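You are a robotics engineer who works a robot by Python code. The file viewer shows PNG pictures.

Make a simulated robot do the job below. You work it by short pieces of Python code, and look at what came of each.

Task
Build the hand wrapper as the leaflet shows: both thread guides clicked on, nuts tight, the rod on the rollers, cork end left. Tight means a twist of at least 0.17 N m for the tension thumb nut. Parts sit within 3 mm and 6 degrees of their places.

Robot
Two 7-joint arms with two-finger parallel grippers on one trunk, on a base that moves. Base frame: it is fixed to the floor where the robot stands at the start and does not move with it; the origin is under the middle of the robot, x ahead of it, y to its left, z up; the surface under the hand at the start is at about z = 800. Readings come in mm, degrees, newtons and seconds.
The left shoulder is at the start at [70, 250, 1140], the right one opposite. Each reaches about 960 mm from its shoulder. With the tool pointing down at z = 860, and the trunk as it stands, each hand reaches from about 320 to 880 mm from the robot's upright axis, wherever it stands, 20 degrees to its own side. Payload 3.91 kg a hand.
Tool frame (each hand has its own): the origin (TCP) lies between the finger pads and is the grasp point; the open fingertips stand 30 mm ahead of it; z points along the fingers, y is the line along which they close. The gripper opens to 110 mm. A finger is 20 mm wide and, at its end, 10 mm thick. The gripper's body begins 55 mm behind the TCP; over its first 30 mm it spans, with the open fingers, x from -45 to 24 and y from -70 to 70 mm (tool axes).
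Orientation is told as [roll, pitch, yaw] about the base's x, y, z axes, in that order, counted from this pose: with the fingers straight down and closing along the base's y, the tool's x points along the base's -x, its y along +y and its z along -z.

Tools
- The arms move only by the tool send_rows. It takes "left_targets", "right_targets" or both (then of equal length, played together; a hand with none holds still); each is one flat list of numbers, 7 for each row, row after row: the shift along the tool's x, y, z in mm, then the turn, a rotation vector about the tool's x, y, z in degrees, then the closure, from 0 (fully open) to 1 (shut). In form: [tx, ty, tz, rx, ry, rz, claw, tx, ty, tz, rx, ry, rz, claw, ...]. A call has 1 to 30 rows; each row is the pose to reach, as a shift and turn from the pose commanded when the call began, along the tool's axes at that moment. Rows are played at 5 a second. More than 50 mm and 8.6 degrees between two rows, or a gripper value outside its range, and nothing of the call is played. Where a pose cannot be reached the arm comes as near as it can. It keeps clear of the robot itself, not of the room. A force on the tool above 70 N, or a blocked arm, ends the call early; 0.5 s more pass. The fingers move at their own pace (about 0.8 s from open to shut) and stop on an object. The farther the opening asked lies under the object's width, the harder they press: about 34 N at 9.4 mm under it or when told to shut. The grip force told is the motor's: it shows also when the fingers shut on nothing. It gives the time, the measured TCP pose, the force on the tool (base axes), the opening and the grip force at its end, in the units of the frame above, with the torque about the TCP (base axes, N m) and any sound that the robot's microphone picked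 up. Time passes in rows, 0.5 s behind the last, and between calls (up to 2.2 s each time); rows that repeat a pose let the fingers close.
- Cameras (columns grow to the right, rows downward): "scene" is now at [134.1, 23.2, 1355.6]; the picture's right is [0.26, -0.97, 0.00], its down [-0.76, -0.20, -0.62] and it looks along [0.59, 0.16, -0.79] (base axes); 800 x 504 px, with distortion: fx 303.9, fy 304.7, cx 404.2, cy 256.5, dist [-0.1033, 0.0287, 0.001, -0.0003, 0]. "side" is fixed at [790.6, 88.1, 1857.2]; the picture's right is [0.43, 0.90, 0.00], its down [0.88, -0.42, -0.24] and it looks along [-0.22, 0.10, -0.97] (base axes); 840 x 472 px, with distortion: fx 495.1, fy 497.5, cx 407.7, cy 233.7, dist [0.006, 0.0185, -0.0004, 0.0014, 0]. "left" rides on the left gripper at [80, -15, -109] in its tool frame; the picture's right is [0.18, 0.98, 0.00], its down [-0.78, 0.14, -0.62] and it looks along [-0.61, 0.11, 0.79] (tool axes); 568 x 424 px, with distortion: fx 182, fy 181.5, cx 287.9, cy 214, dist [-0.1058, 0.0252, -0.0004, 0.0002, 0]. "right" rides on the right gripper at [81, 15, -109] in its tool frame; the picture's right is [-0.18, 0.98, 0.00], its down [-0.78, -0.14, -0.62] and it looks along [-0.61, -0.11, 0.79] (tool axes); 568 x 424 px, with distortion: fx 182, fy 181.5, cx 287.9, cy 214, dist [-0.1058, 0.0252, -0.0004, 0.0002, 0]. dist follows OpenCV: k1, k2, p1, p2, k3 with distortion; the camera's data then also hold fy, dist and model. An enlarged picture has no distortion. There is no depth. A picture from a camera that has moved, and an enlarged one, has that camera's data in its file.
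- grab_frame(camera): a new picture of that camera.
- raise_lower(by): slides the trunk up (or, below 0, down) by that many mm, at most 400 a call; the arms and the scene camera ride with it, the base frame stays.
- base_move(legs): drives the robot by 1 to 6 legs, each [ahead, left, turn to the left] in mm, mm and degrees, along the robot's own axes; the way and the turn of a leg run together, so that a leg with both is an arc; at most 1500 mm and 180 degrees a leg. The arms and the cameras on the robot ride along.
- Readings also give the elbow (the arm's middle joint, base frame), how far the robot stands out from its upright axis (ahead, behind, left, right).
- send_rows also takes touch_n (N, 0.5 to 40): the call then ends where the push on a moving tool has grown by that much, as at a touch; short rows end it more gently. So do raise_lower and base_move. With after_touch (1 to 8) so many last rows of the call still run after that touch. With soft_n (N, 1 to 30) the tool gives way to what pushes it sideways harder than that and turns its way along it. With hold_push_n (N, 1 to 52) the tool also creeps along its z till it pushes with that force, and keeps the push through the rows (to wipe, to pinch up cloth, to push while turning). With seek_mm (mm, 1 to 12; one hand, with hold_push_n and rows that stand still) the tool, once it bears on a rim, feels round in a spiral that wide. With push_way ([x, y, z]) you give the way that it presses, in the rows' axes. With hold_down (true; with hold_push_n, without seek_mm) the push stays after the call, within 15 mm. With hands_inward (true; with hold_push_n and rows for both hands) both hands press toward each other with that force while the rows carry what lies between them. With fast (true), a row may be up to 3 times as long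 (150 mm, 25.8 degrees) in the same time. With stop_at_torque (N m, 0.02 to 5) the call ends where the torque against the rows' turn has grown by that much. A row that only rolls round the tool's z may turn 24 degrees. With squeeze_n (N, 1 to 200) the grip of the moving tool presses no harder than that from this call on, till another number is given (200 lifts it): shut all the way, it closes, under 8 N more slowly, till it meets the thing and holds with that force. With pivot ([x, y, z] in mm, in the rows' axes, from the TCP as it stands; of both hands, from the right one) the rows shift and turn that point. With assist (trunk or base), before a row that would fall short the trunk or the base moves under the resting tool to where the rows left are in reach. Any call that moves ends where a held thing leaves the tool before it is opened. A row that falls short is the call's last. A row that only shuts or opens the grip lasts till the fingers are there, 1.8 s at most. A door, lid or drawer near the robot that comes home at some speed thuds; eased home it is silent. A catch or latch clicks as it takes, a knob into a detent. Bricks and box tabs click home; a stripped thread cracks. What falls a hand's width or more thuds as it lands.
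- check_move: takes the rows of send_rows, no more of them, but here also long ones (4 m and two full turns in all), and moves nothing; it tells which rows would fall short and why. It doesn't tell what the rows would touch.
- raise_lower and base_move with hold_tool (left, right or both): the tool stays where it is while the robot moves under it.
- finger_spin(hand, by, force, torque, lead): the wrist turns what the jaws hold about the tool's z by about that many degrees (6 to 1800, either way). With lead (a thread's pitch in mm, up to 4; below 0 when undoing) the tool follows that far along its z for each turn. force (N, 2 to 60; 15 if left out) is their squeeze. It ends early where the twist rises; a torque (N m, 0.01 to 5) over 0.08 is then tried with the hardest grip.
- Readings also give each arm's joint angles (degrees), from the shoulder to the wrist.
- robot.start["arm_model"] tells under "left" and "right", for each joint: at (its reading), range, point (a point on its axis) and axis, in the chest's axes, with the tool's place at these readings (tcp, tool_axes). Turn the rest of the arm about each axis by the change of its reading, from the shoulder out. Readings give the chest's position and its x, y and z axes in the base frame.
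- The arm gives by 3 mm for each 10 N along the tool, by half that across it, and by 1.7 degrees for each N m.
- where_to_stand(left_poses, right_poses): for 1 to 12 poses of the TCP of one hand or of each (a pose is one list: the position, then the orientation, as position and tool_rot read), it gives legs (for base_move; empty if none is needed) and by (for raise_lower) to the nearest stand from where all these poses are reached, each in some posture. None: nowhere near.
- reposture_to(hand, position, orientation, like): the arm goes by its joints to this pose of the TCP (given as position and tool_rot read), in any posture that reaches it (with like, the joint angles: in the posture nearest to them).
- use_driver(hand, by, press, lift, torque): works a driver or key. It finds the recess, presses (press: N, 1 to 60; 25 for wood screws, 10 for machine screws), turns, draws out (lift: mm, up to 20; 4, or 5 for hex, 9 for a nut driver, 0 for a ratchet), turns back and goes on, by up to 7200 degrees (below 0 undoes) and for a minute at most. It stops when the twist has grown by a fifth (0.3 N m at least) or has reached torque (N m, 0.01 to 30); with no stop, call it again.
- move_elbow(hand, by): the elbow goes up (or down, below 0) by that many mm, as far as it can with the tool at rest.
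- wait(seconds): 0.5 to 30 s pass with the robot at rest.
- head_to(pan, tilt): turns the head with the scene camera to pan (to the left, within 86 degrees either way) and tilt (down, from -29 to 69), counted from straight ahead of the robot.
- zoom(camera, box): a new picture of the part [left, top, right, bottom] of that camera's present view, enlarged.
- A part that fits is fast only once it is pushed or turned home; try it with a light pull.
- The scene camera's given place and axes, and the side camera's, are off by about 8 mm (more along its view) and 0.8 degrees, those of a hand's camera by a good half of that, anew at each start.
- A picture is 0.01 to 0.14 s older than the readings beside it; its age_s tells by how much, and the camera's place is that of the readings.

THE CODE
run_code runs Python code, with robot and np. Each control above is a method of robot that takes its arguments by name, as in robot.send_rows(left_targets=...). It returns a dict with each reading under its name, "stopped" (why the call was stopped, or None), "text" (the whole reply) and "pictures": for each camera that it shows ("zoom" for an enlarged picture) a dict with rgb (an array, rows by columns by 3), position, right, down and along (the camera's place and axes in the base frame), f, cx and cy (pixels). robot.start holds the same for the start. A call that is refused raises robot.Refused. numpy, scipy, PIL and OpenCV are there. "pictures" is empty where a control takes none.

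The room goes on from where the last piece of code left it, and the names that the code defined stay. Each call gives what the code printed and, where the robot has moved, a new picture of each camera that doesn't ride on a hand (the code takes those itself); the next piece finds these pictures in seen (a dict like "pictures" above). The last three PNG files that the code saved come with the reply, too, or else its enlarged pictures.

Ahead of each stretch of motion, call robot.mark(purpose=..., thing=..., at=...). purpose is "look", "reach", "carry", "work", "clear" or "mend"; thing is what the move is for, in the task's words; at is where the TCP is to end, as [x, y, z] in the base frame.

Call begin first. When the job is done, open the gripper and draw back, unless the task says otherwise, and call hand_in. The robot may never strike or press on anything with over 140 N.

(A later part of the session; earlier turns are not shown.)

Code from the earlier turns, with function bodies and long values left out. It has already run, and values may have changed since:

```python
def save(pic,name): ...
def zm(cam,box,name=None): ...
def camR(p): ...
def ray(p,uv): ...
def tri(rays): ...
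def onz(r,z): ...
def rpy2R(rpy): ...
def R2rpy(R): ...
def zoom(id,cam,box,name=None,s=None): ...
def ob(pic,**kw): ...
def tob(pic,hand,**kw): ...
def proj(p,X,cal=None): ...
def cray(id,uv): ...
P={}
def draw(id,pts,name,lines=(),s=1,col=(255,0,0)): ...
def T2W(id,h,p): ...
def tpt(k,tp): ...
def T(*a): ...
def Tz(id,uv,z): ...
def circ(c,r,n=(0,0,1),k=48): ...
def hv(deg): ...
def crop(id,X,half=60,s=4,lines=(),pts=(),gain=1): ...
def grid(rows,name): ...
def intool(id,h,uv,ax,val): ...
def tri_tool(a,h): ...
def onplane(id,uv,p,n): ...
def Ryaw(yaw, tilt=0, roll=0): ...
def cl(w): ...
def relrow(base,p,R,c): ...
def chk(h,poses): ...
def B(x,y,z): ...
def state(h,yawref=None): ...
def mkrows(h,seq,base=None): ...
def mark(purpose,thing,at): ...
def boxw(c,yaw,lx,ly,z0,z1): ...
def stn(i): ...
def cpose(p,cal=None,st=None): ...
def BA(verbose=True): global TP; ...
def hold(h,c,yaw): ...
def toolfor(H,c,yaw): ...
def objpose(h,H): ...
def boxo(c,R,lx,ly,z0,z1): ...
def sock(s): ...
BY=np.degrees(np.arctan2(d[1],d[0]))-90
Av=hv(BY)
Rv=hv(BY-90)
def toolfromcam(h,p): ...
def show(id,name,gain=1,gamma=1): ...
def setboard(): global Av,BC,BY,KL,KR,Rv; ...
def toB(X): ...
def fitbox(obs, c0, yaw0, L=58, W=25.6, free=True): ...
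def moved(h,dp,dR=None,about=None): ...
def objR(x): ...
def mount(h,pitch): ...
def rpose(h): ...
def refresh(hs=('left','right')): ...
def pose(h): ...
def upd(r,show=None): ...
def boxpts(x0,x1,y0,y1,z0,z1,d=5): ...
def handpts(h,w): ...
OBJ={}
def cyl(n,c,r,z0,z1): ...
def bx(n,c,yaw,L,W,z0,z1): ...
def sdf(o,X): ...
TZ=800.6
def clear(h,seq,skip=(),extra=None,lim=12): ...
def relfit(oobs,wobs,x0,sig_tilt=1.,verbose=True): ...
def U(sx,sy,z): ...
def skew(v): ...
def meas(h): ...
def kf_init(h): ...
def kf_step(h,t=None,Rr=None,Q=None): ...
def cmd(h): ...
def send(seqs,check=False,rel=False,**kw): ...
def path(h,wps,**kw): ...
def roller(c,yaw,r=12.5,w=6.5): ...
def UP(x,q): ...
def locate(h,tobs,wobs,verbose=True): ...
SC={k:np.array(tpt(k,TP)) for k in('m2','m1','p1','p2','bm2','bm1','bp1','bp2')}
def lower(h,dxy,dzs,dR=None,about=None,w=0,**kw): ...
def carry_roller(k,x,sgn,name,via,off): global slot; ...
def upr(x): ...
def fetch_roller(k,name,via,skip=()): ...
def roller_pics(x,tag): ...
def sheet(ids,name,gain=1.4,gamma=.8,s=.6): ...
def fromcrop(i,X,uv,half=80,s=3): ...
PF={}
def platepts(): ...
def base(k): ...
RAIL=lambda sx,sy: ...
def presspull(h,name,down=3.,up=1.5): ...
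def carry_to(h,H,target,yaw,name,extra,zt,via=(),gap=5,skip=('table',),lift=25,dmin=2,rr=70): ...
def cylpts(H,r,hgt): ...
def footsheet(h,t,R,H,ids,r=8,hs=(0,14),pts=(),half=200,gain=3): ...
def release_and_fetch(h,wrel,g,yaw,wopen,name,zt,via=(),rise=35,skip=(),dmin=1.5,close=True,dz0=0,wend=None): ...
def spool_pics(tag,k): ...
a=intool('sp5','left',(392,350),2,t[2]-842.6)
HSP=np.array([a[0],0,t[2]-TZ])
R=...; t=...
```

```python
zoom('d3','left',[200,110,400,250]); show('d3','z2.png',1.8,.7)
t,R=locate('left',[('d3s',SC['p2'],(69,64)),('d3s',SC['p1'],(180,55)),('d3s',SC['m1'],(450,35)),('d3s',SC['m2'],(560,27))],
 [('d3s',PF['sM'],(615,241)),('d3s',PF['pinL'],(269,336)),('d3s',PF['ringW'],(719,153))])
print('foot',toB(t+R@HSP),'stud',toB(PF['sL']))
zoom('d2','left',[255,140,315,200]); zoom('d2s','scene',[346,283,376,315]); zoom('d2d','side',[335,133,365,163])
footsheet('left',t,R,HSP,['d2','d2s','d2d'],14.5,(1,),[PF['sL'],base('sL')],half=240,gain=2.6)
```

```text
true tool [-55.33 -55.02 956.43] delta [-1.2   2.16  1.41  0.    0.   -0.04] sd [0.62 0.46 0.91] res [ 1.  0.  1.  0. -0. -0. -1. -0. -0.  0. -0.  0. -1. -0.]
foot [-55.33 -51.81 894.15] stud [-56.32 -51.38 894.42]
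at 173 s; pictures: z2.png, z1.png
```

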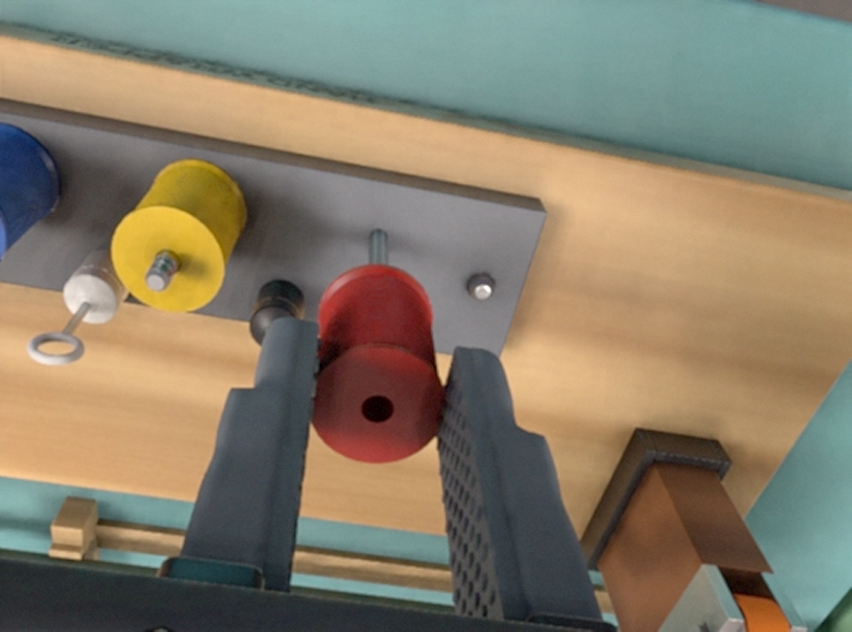

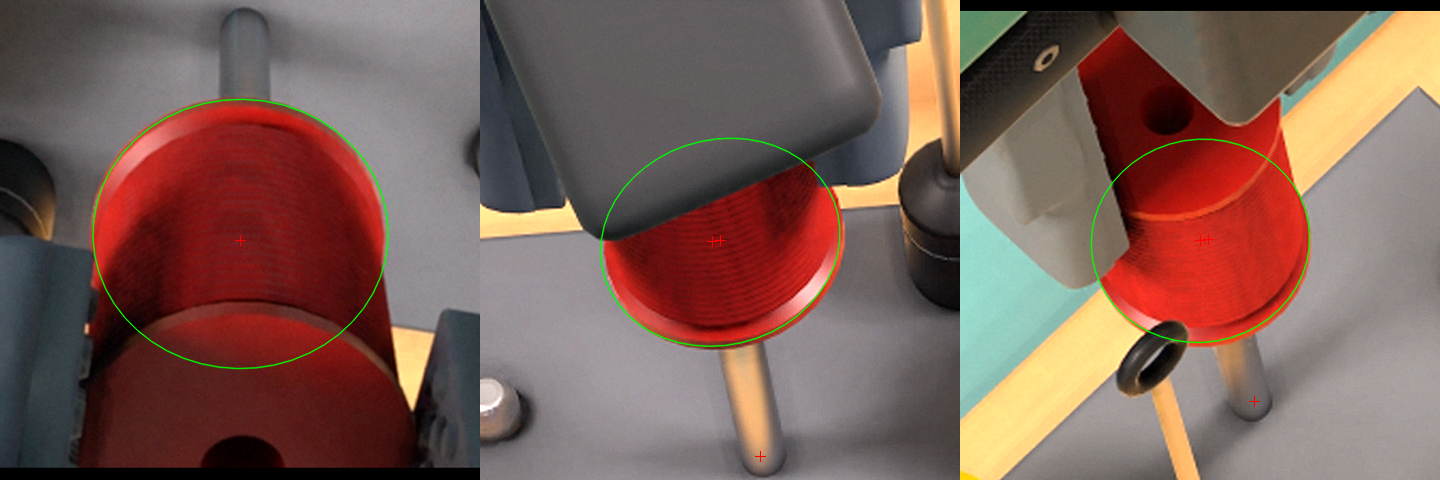

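```python
mark('carry','red spool',pose('left')[0]-[0,0,56])
lower('left',-.95*Rv+.35*Av,(-1.5,-.5,2,5,8.5,12,17,22,27,32,37,42,47,51,54,56,58),touch_n=4)
zoom('d3s','scene',[314,262,410,332]); draw('d3s',platepts(),'z1.png',[circ(base('sL'),14.5),circ(base('sL')+[0,0,42],14.5)])
```

```text
left cam-p [365.57 153.19 946.54] [-0.03 -0.24 20.94] read [363.9, 152.0, 945.5] [0.0, -0.2, 20.9] F [-0.8, -0.7, 0.0] T [-0.06, -0.04, -0.01] w 27.2 gf 33.8 j [82.5, 45.5, -81.9, 139.5, 88.3, -95.8, 114.5]
  t 174.8 stopped stopped in row 7 (left hand): the force on the tool changed by as much as was asked; the commanded pose now lies on the row's line, as far along as the tool got {}
  kf left innov [-0.33  0.61  7.91] [ 0.11 -0.03  0.02] cmd [365.1  152.27 945.94] [ 0.03 -0.14 20.9 ]
  went down 8.5
at 175 s; pictures: scene, side, z1.png
```

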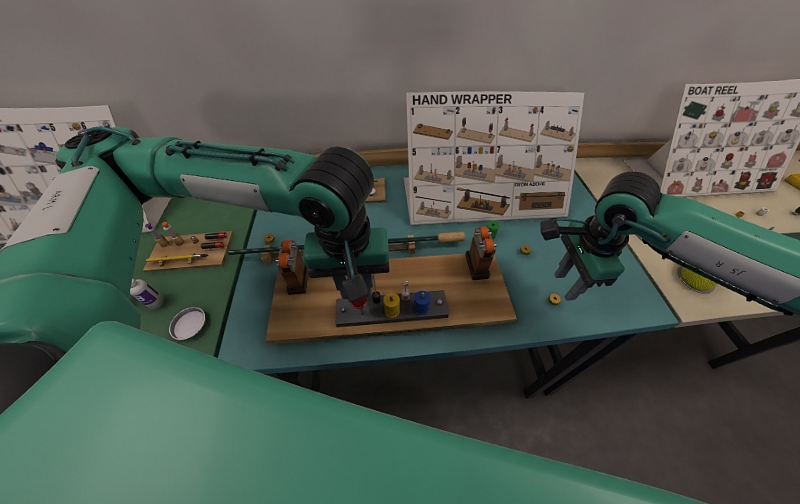

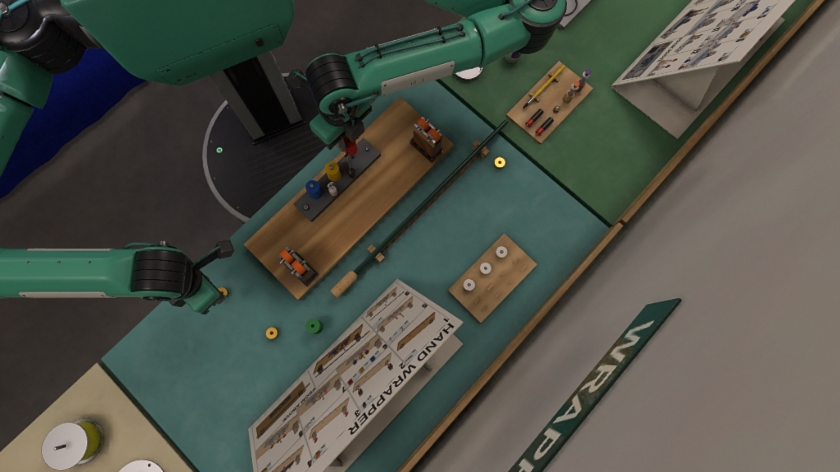

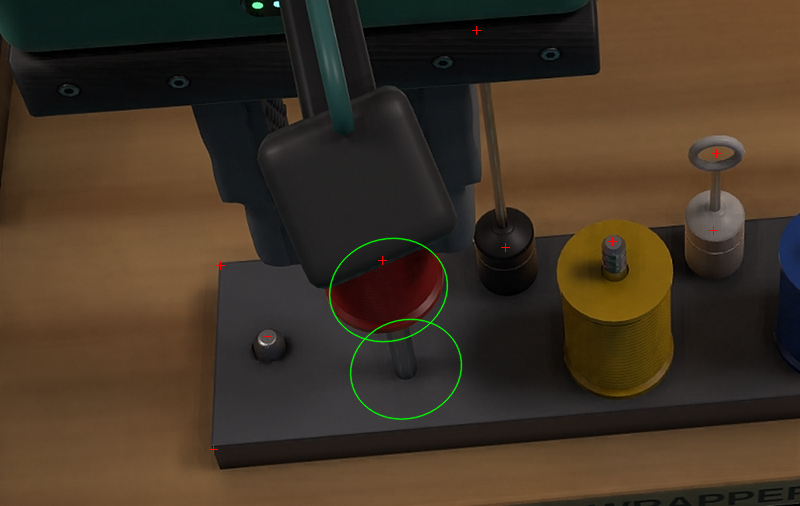

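```python
mark('carry','red spool',pose('left')[0]-[0,0,46])
lower('left',.9*Rv-.35*Av,(-2,-3,-3,-3,-2,0,3,7,12,17,22,27,32,37,41,44,46,48,49),touch_n=4)
zoom('d3s','scene',[314,262,410,332]); draw('d3s',platepts(),'z1.png',[circ(base('sL'),14.5),circ(base('sL')+[0,0,42],14.5)])
```

```text
left cam-p [366.34 152.94 900.26] [-0.08 -0.27 20.95] read [363.7, 152.1, 900.0] [0.0, -0.3, 21.0] F [0.2, -2.4, -1.0] T [-0.02, -0.05, -0.03] w 27.2 gf 34.0 j [77.3, 45.6, -85.9, 139.0, 79.9, -93.5, 113.7]
  t 179.1 stopped stopped in row 19 (left hand): the force on the tool changed by as much as was asked; the commanded pose now lies on the row's line, as far along as the tool got {}
  kf left innov [0.01 1.56 3.49] [ 0.02 -0.08  0.12] cmd [364.99 151.69 900.39] [ 0.03 -0.15 20.9 ]
  went down 46.3
at 179 s; pictures: scene, side, z1.png
```

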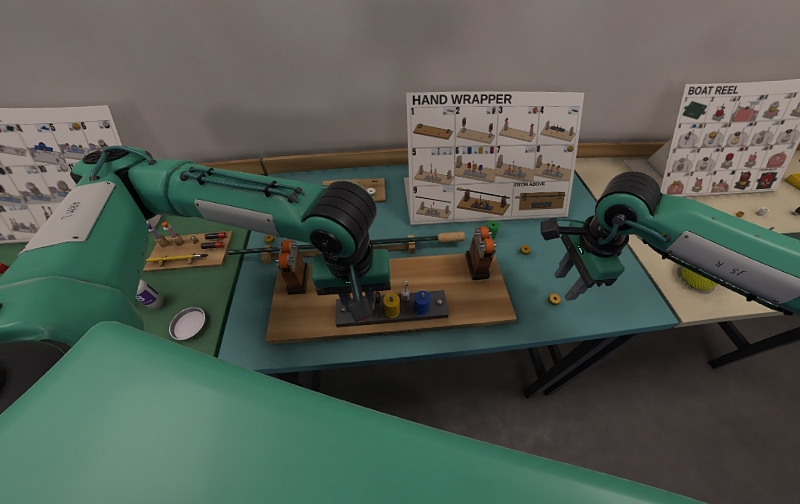

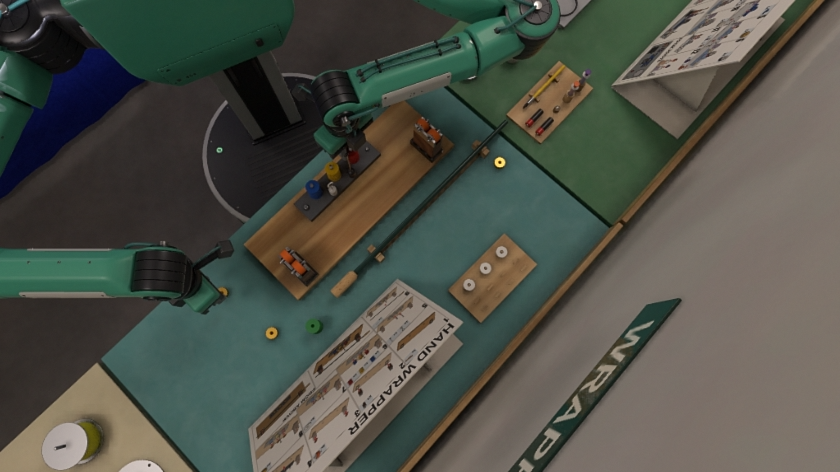

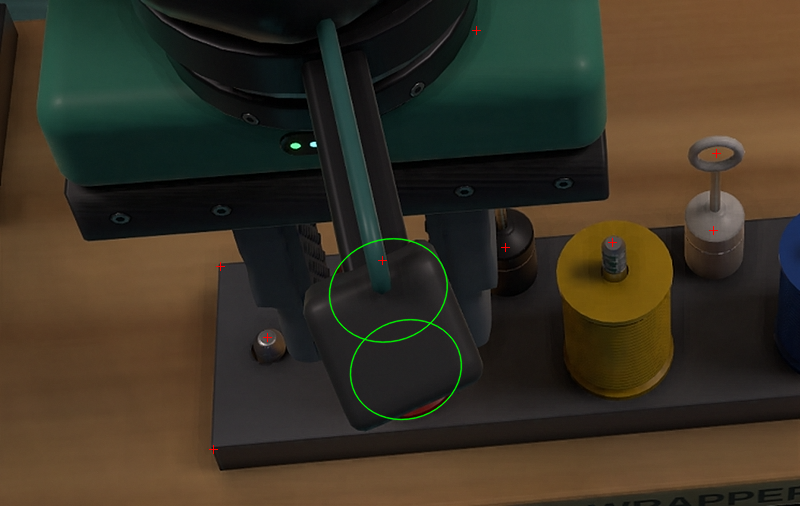

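```python
for k in('w1','w2','w3'): print(k,P[k])
WZ=846.7
g=np.array([*P['w3'][:2],WZ+13])
if release_and_fetch('left',38,g,BY,36,'first washer',1012,rise=80,dmin=.5,close=False,via=[B(-45,150,1000)]):
    cyl('redP',PF['sL'],14.5,838,880.2)
    zoom('w1','left',[205,130,385,250]); draw('w1',[P['w3'],P['w2']],'z1.png',[circ(P['w3'],12),circ(P['w2'],12)])
    zoom('w1s','scene',[325,140,415,205]); draw('w1s',[P['w3'],P['w2'],P['w1']]+[T2W('w1s','left',SC[k]) for k in('m1','m2','p1','p2')],'z2.png')
    zoom('w1d','side',[430,245,520,315]); draw('w1d',[P['w3'],P['w2'],P['w1']]+[T2W('w1d','left',SC[k]) for k in('bm1','bm2','bp1','bp2')],'z3.png')
```

```text
w1 [691.14 355.98 821.68]
w2 [707.68 308.22 821.68]
w3 [724.54 261.22 821.67]
21 rows; near: {'w2': (12.8, 20), 'w3': (10.0, 20), 'st0': (15.8, 0), 'st1': (19.9, 0), 'gbs': (12.9, 0), 'gbr': (3.7, 0), 'gbf': (12.9, 0), 'yellowP': (12.2, 0)}
21 rows: every row is in reach
left cam-p [723.91 259.66 859.97] [ 0.02 -0.05 20.79] read [722.4, 260.4, 859.4] [-0.1, 0.0, 20.7] F [0.0, 0.1, -1.0] T [0.02, 0.02, 0.0] w 36.1 gf 0.0 j [78.6, 34.2, -82.6, 70.1, 80.7, -87.5, 56.1]
  t 183.9 stopped None {}
  kf left innov [-1.38 -1.2   0.29] [-0.06 -0.07  0.04] cmd [724.28 260.89 859.85] [-0.02 -0.   20.69]
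at 184 s; pictures: scene, side, z1.png, z2.png, z3.png
```

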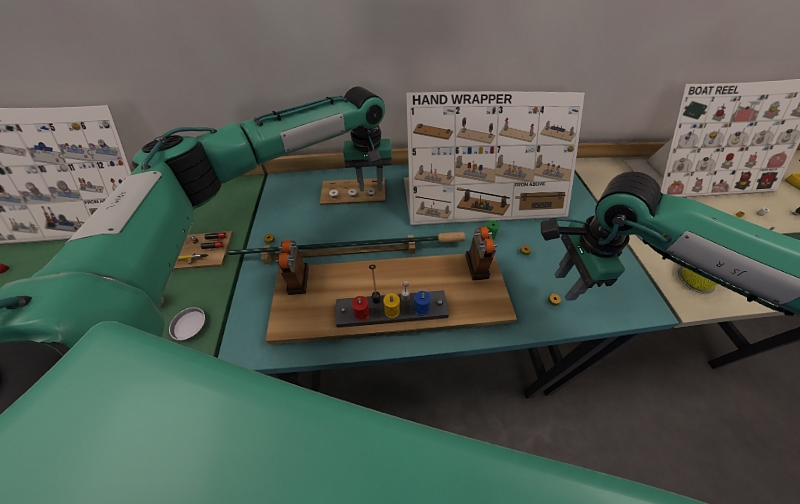

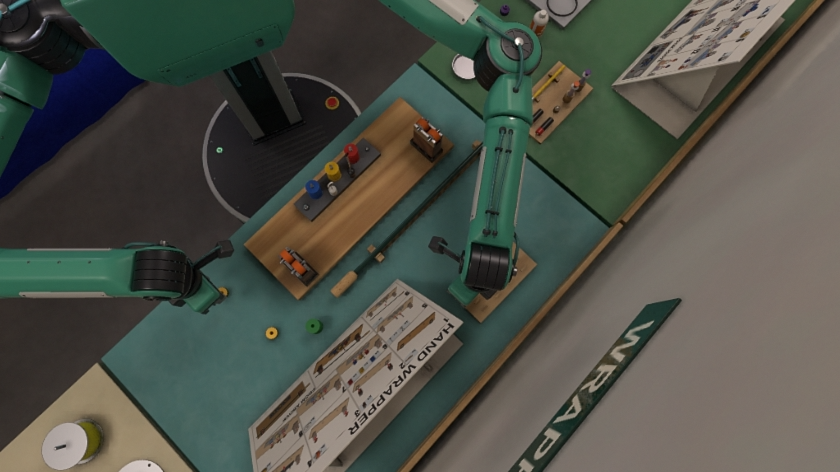

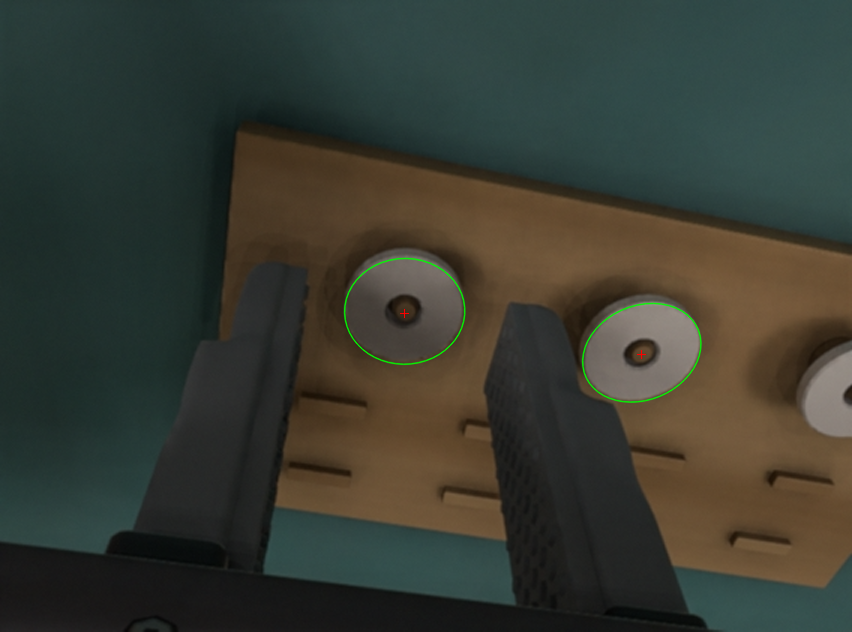

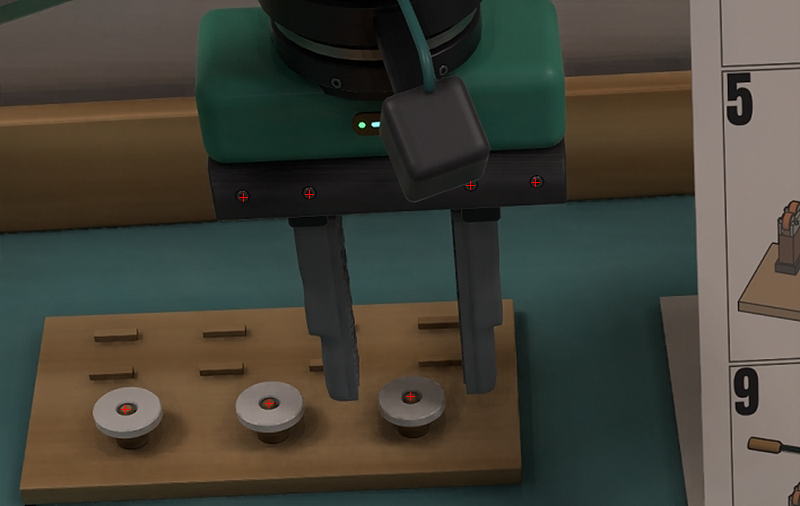

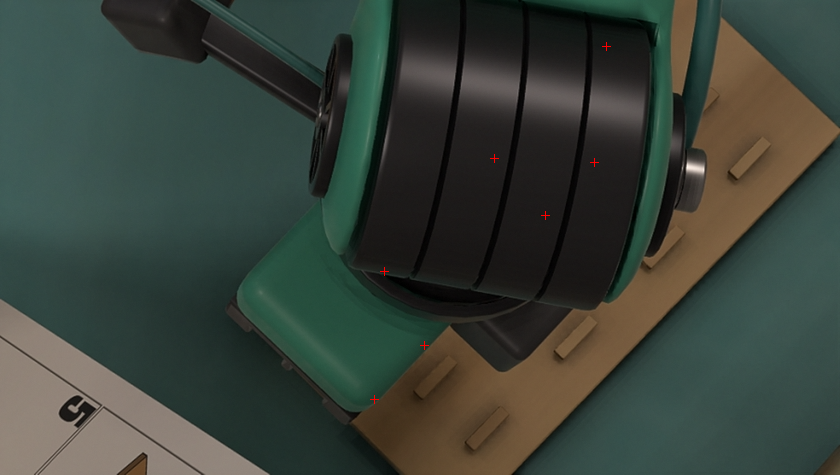

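```python
g=np.array([*P['w3'][:2],WZ-.4])-.4*Rv; Rg=Ryaw(BY)
s=path('left',[dict(p=g,R=Rg,w=32)],vmax=9)+[(g,Rg,32),(g,Rg,0)]
mark('reach','first washer',g); send({'left':s},squeeze_n=15)
zoom('w2','left',[235,150,335,230]); draw('w2',[P['w3']],'z1.png',[circ(P['w3'],12)])
zoom('w2s','scene',[345,155,400,205]); draw('w2s',[P['w3'],P['w2']]+[T2W('w2s','left',SC[k]) for k in('m1','m2','p1','p2')],'z2.png')
zoom('ps7','scene',[345,256,440,326]); draw('ps7',platepts(),'z3.png')
```

```text
left cam-p [725.78 262.48 847.64] [ 0.18  0.01 20.68] read [723.9, 261.6, 845.3] [0.2, 0.1, 20.6] F [0.3, -0.2, 0.1] T [-0.04, 0.01, 0.03] w 23.4 gf 12.1 j [77.5, 33.8, -82.7, 69.1, 80.1, -86.6, 55.6]
  t 186.1 stopped None {'left_mean force': [0.07, 0.15, -0.23], 'right_mean force': [0.05, -0.19, 0.03]}
  kf left innov [0.4  0.48 0.14] [ 0.23  0.1  -0.11] cmd [724.45 261.69 846.34] [ 0.03 -0.   20.7 ]
at 186 s; pictures: scene, side, z1.png, z2.png, z3.png
```

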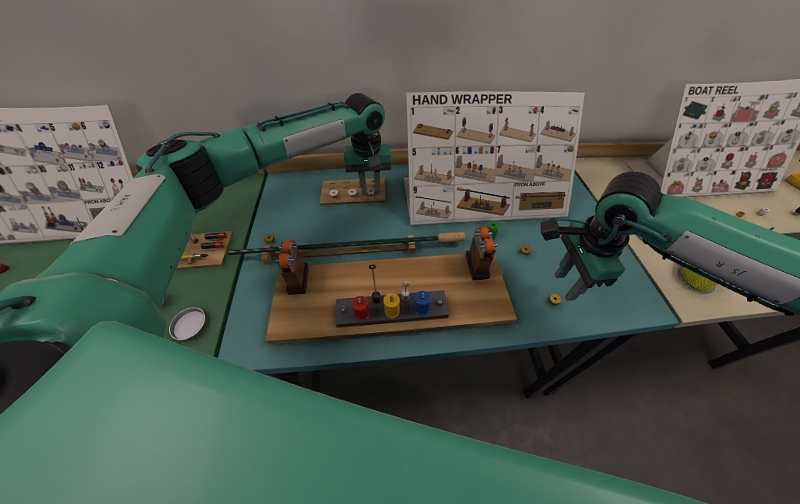

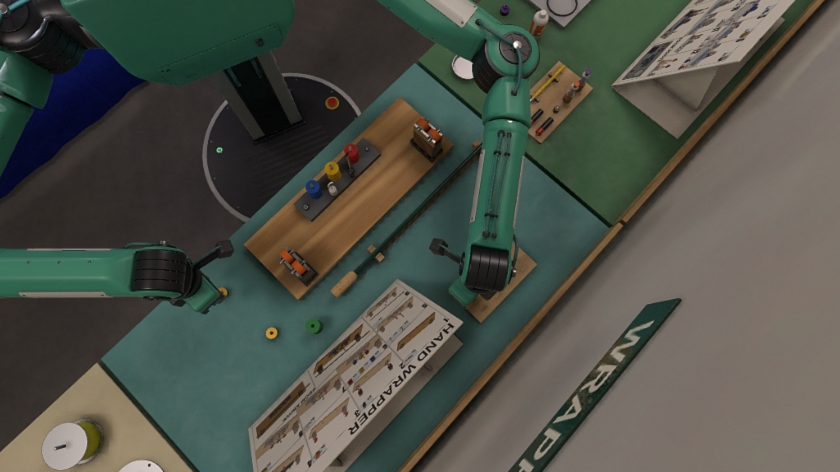

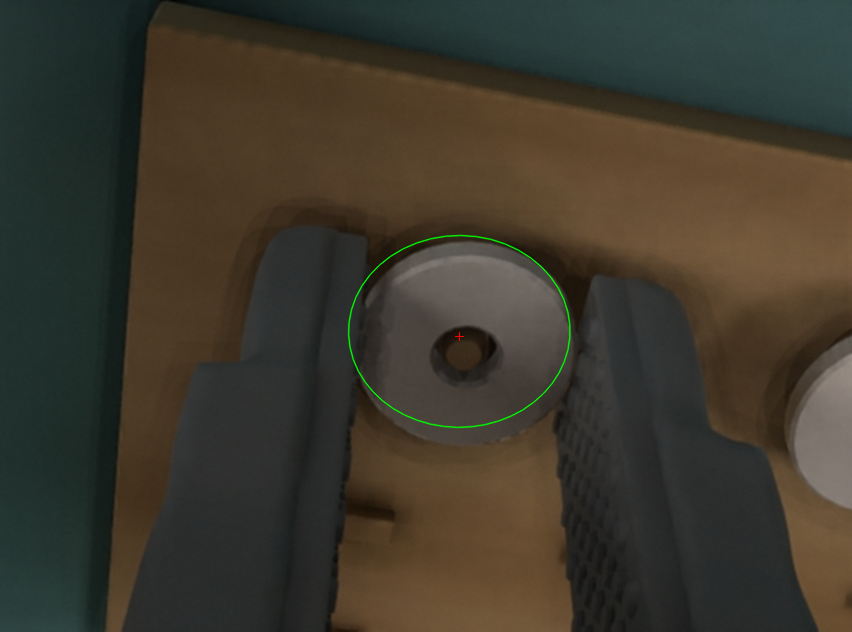

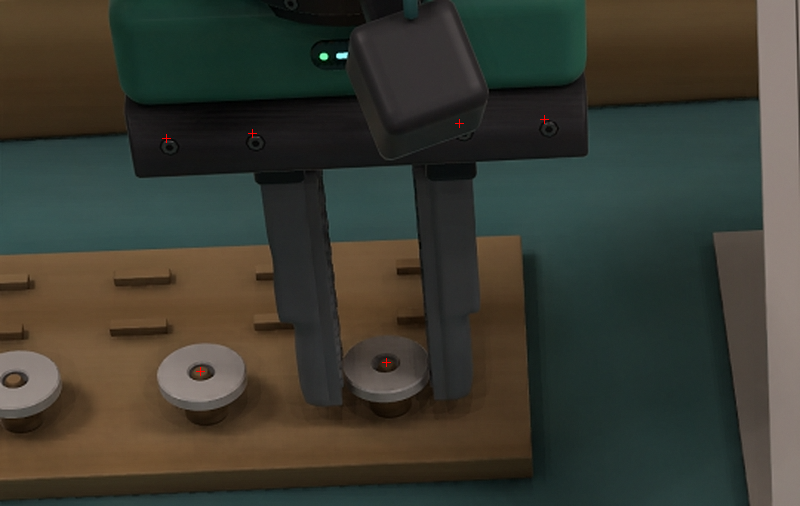

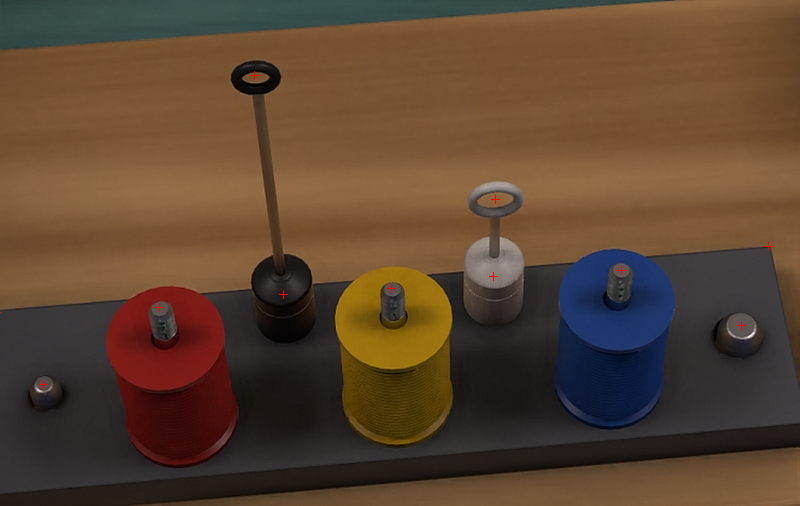

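```python
a=intool('w2','left',(466,354),2,24.7); print(a)
HW=np.array([a[0],0,28.7]); del OBJ['w3']
for k in('sL','sM','sR','gL','gR','ringB','ringW'): PF[k]=PF[k]-.1*Rv-.2*Av
def washer_pics(tag,k):
    t,R=pose('left'); c=t+R@HW
    zoom(tag,'left',[200,110,400,250]); draw(tag,platepts(),'z1.png',[circ(c+[0,0,4],12)])
    x={'sR':425,'sM':393,'sL':360}[k]
    zoom(tag+'s','scene',[x-48,252,x+48,322]); draw(tag+'s',platepts(),'z2.png',[circ(c+[0,0,4],12)])
    x,y={'sR':(310,184),'sM':(330,165),'sL':(350,147)}[k]
    zoom(tag+'d','side',[x-35,y-42,x+35,y+25]); draw(tag+'d',platepts(),'z3.png',[circ(c+[0,0,4],12)])
if carry_to('left',HW,PF['sR'],BY,'first washer',cylpts(HW,12,4),965,via=[B(-15,170,975)],gap=4,skip=('table','tray'),lift=20):
    washer_pics('w3','sR')
```

```text
[ 0.21  0.23 24.7 ]
16 rows; near: {'st2': (3.7, 15), 'gwr': (18.2, 15), 'blueP': (17.0, 15)}
16 rows: every row is in reach
left cam-p [409.2   48.58 927.85] [ 0.19 -0.07 20.7 ] read [408.0, 48.0, 927.3] [0.2, 0.1, 20.6] F [-0.5, -0.3, -0.8] T [0.0, 0.0, -0.02] w 23.4 gf 12.9 j [80.5, 27.3, -83.5, 125.3, 84.3, -96.7, 117.8]
  t 190.3 stopped None {}
  kf left innov [ 1.44 -0.27  0.57] [ 0.18  0.08 -0.02] cmd [407.52  48.52 927.42] [ 0.02  0.01 20.72]
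part at [ 56.16 -49.91 899.15] target [ 55.54 -51.77 894.55]
at 190 s; pictures: scene, side, z1.png, z2.png, z3.png
```

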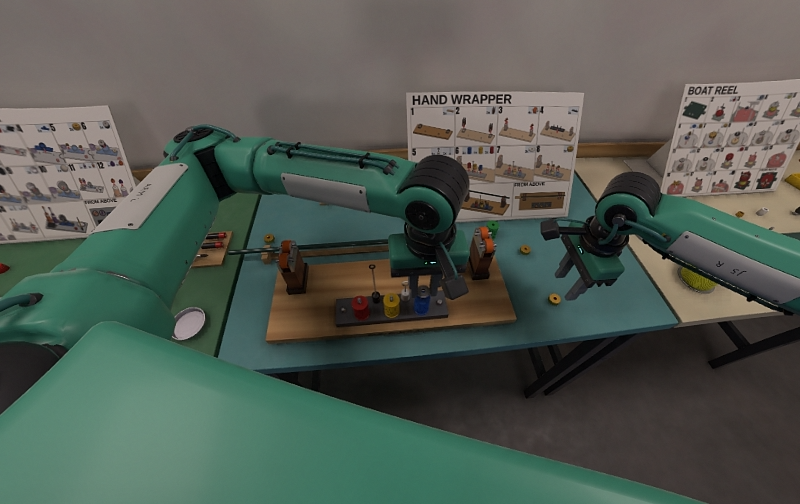

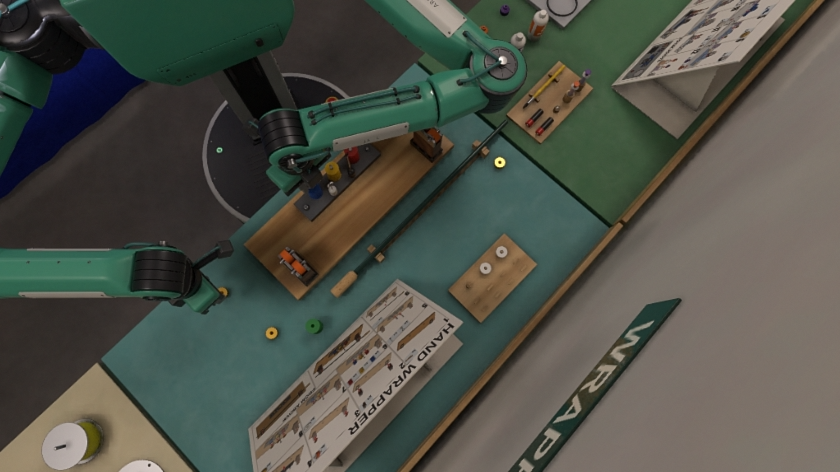

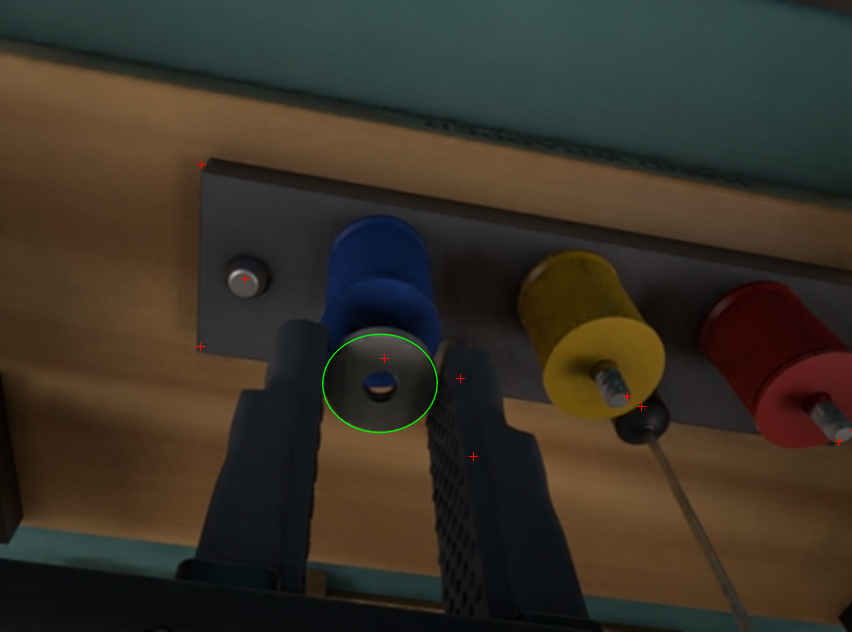

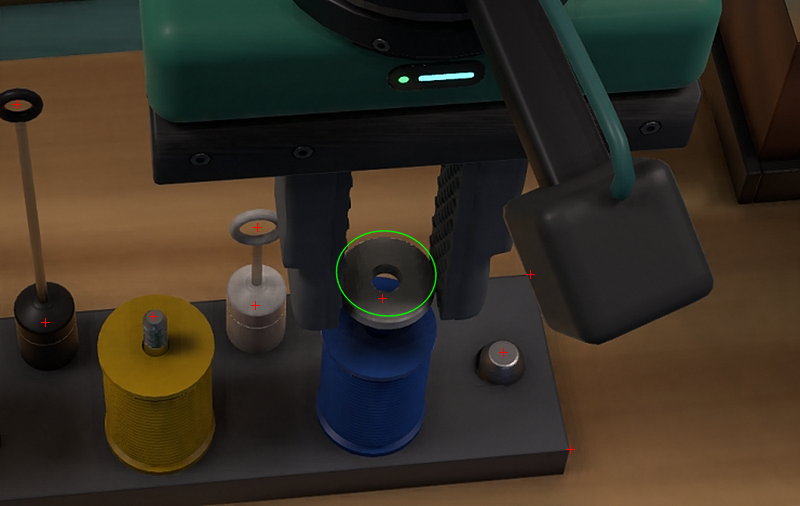

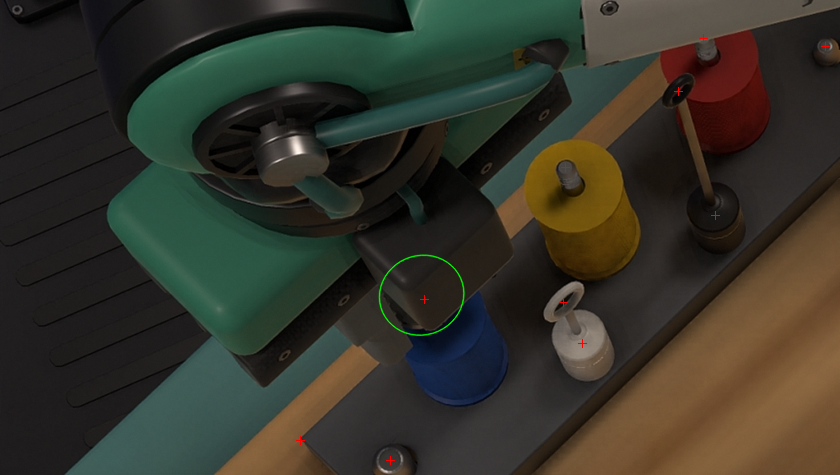

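```python
a=intool('w3','left',(379.5,386),2,24.7); print(a)
t,R=locate('left',[('w3s',SC['p2'],(200,159)),('w3s',SC['p1'],(302,152)),('w3s',SC['m2'],(651,128)),('w3s',HW-[0,0,4],(385,278)),
 ('w3d',SC['bp2'],(544,116)),('w3d',SC['bp1'],(486,169)),('w3d',SC['bm1'],(343,300)),('w3d',SC['bm2'],(284,356))],
 [('w3',PF['sM'],(621,400)),('w3',PF['pinR'],(244,279)),('w3',PF['sL'],(843,433)),
  ('w3s',PF['sM'],(153,317)),('w3s',PF['pinR'],(503,352)),('w3s',PF['ringB'],(19,104)),('w3d',PF['sM'],(565,168)),('w3d',PF['ringW'],(564,302)),('w3d',PF['ringB'],(678,91))])
print('washer',toB(t+R@HW),'stud',toB(PF['sR']),'cmd',toB(cmd('left')[0]))
```

```text
[ 0.02  0.05 24.7 ]
true tool [ 55.56 -51.17 928.61] delta [-1.58  0.14  0.76  0.06 -0.05  0.03] sd [0.18 0.18 0.32] res [ 0.  0.  0. -0. -1. -1. -0. -1. -1. -1. -1. -0.  0.  0.  0. -0. -0. -1. -1.  1.  2.  1.  1.  0.  1.  1. -1.  0.  0. -0. -0.  0.  0.  0.]
washer [ 55.45 -51.31 899.91] stud [ 55.54 -51.77 894.55] cmd [ 55.71 -51.33 927.42]
at 190 s; pictures: none, as the robot has not moved
```

```python
mark('carry','first washer',pose('left')[0]-[0,0,18.5])
lower('left',.1*Rv-.45*Av,(.7,2,4,6.5,9.5,12.5,15,17,18.5,20,21),touch_n=3)
zoom('w4s','scene',[400,270,450,320]); draw('w4s',[PF['sR']],'z1.png',[circ(base('sR')+[0,0,46],12)])
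zoom('w4','left',[245,155,325,225]); show('w4','z2.png',2,.7)
```

```text
left cam-p [407.83  47.5  922.07] [ 0.16  0.05 20.67] read [405.5, 48.4, 920.6] [0.2, 0.1, 20.6] F [-0.6, -1.2, -0.2] T [-0.01, 0.01, -0.02] w 23.4 gf 13.5 j [79.8, 27.3, -84.0, 125.5, 83.3, -96.4, 118.0]
  t 192.1 stopped stopped in row 6 (left hand): the force on the tool changed by as much as was asked; the commanded pose now lies on the row's line, as far along as the tool got {}
  kf left innov [-0.37 -0.1   6.47] [ 0.15  0.1  -0.06] cmd [407.05  48.24 921.33] [ 0.04  0.02 20.71]
  went down 5.8
at 192 s; pictures: scene, side, z1.png, z2.png
```

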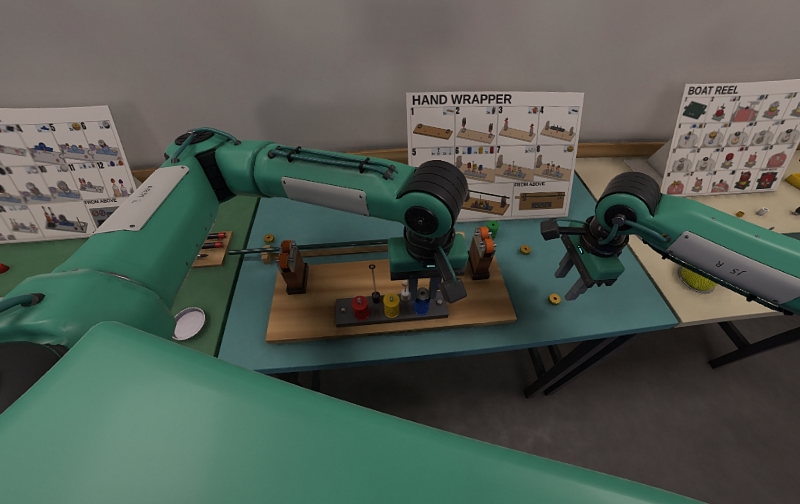

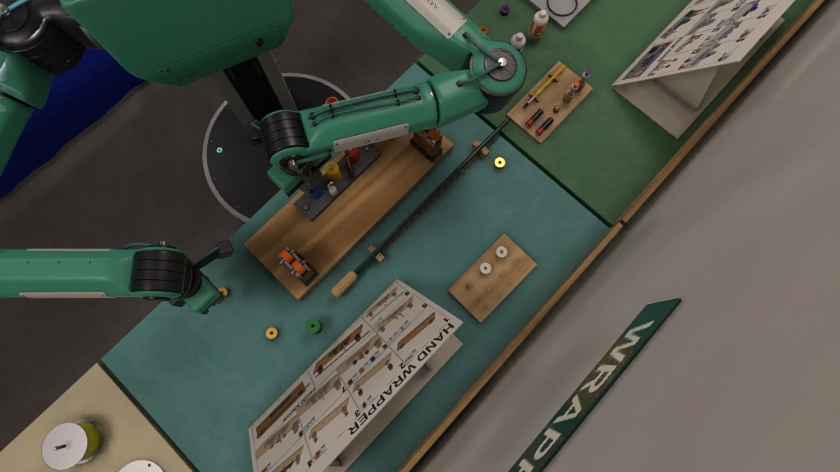

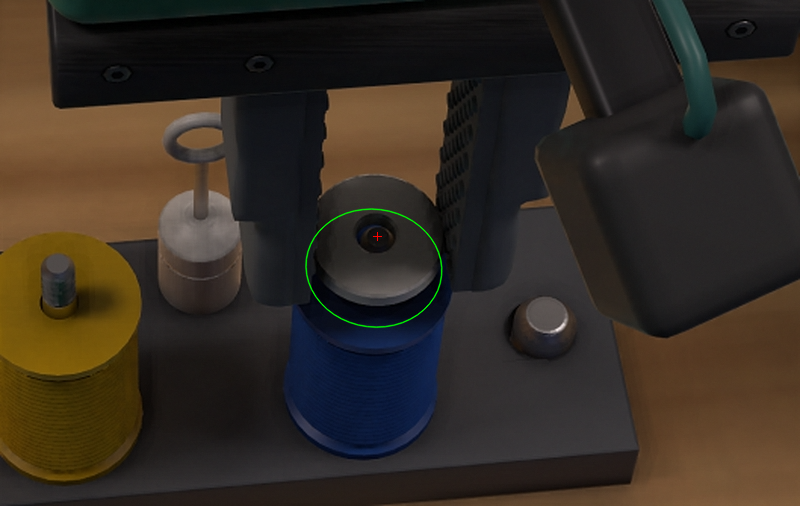

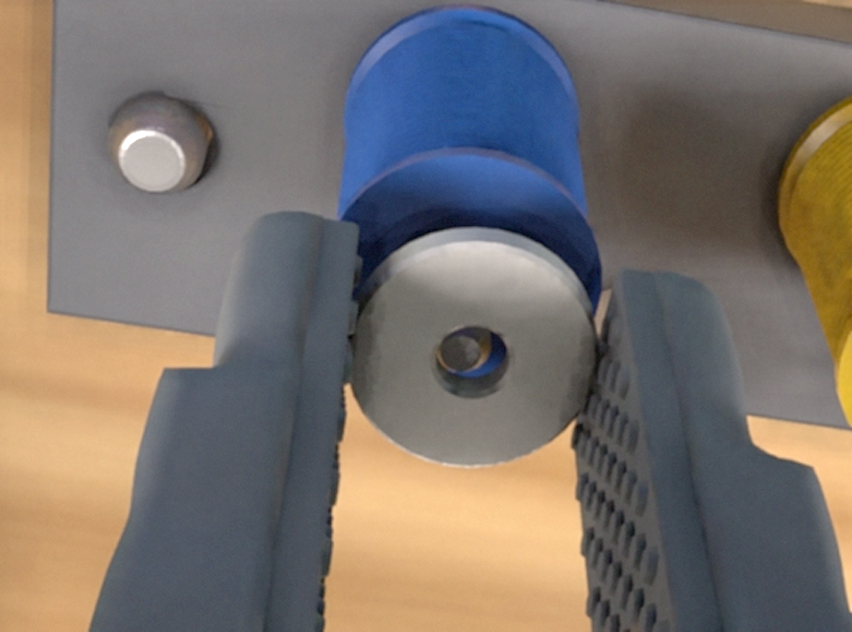

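```python
mark('carry','first washer',pose('left')[0]-[0,0,12.5])
lower('left',1.0*Rv+.45*Av,(-1.5,-1.5,-1,.5,2.5,5,7.5,10,12,13.5,15),touch_n=3)
zoom('w4s','scene',[400,270,450,320]); draw('w4s',[PF['sR']],'z1.png',[circ(base('sR')+[0,0,46],12)])
zoom('w4','left',[245,155,325,225]); show('w4','z2.png',2,.7)
```

```text
left cam-p [408.42  47.29 920.34] [ 0.29  0.03 20.62] read [406.7, 47.4, 919.3] [0.2, 0.1, 20.6] F [0.5, -0.2, 0.5] T [0.01, 0.0, 0.0] w 23.4 gf 12.7 j [79.7, 27.2, -84.1, 125.3, 83.1, -96.3, 117.8]
  t 193.8 stopped stopped in row 6 (left hand): the force on the tool changed by as much as was asked; the commanded pose now lies on the row's line, as far along as the tool got {}
  kf left innov [-0.35 -0.08  3.34] [ 0.16  0.11 -0.11] cmd [407.75  47.46 919.64] [ 0.06  0.02 20.71]
  went down 1.7
at 194 s; pictures: scene, side, z1.png, z2.png
```

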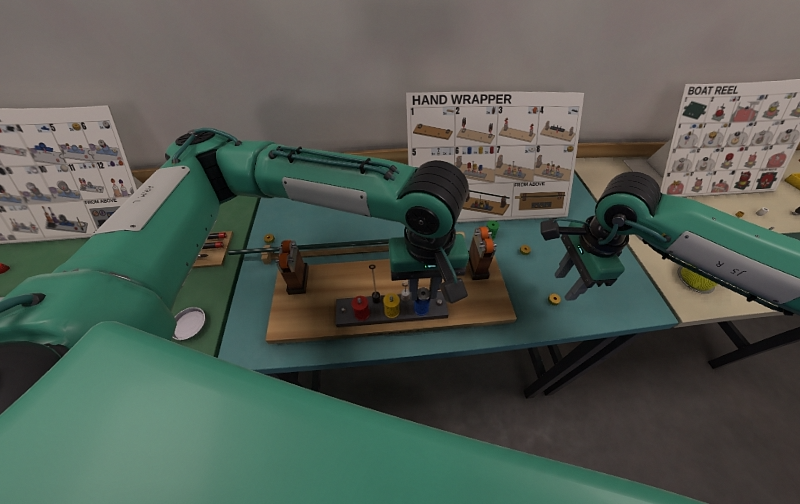

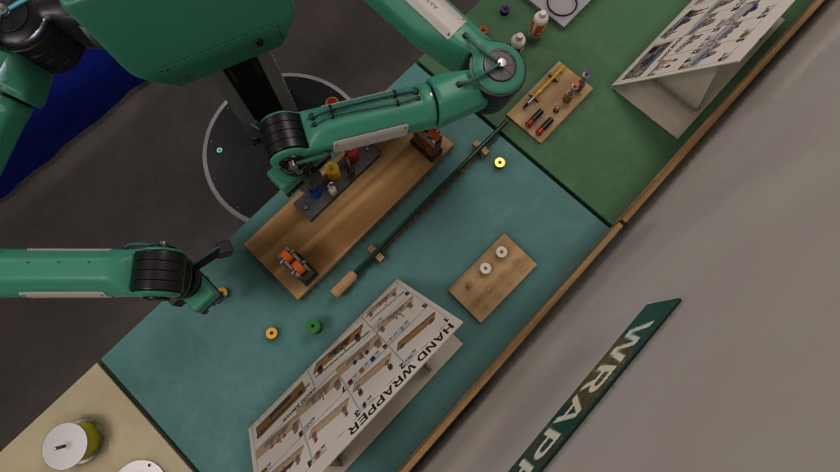

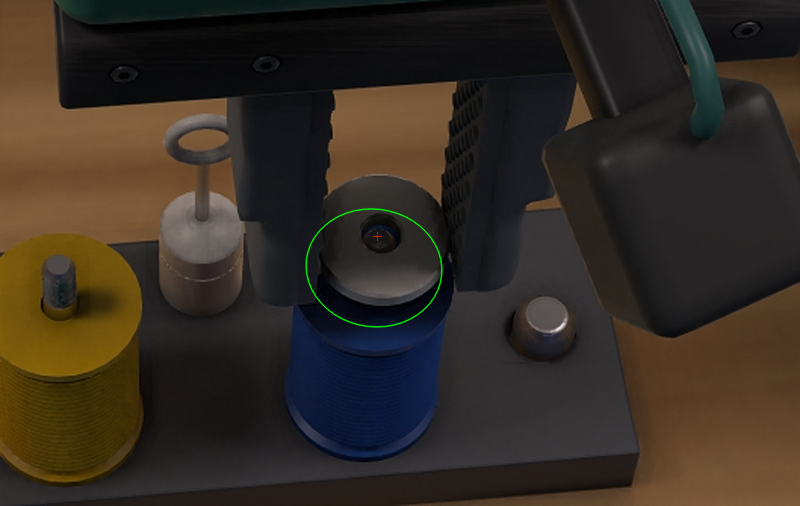

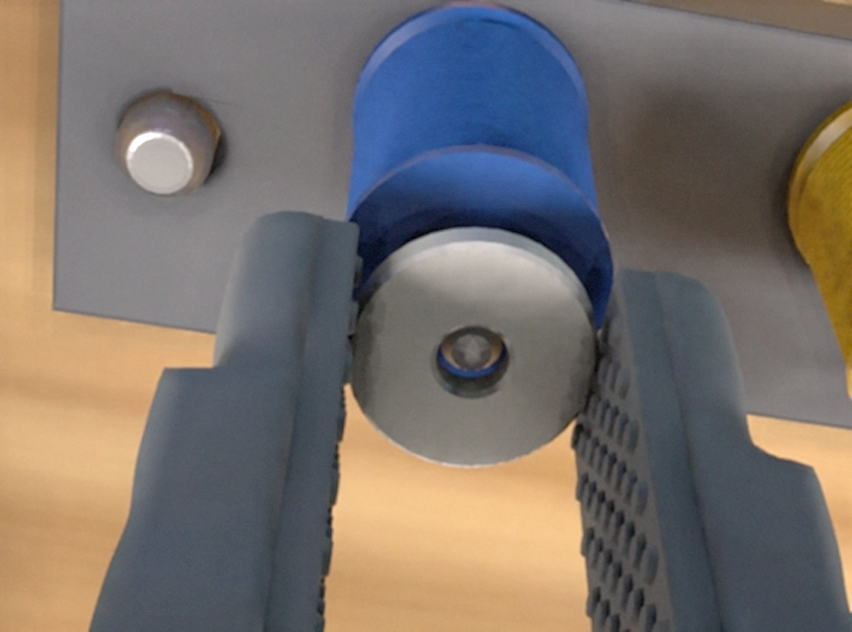

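```python
mark('carry','first washer',pose('left')[0]-[0,0,11])
lower('left',-.8*Av,(-1,-1,-.5,1,3,5.5,8,10,11.5,13),touch_n=4)
zoom('w4s','scene',[400,270,450,320]); draw('w4s',[PF['sR']],'z1.png',[circ(base('sR')+[0,0,46],12)])
zoom('w4','left',[245,155,325,225]); show('w4','z2.png',2,.7)
```

```text
left cam-p [407.39  46.94 921.27] [ 0.21 -0.01 20.68] read [404.6, 47.0, 919.1] [0.2, 0.1, 20.6] F [0.7, 0.1, 0.2] T [0.0, -0.02, -0.04] w 23.4 gf 12.7 j [79.7, 27.2, -84.0, 125.4, 83.1, -96.4, 118.0]
  t 195.4 stopped stopped in row 6 (left hand): the force on the tool changed by as much as was asked; the commanded pose now lies on the row's line, as far along as the tool got {}
  kf left innov [-1.12 -0.2   5.99] [0.13 0.1  0.  ] cmd [406.78  47.14 920.07] [ 0.07  0.03 20.7 ]
  went down -0.9
at 195 s; pictures: scene, side, z1.png, z2.png
```

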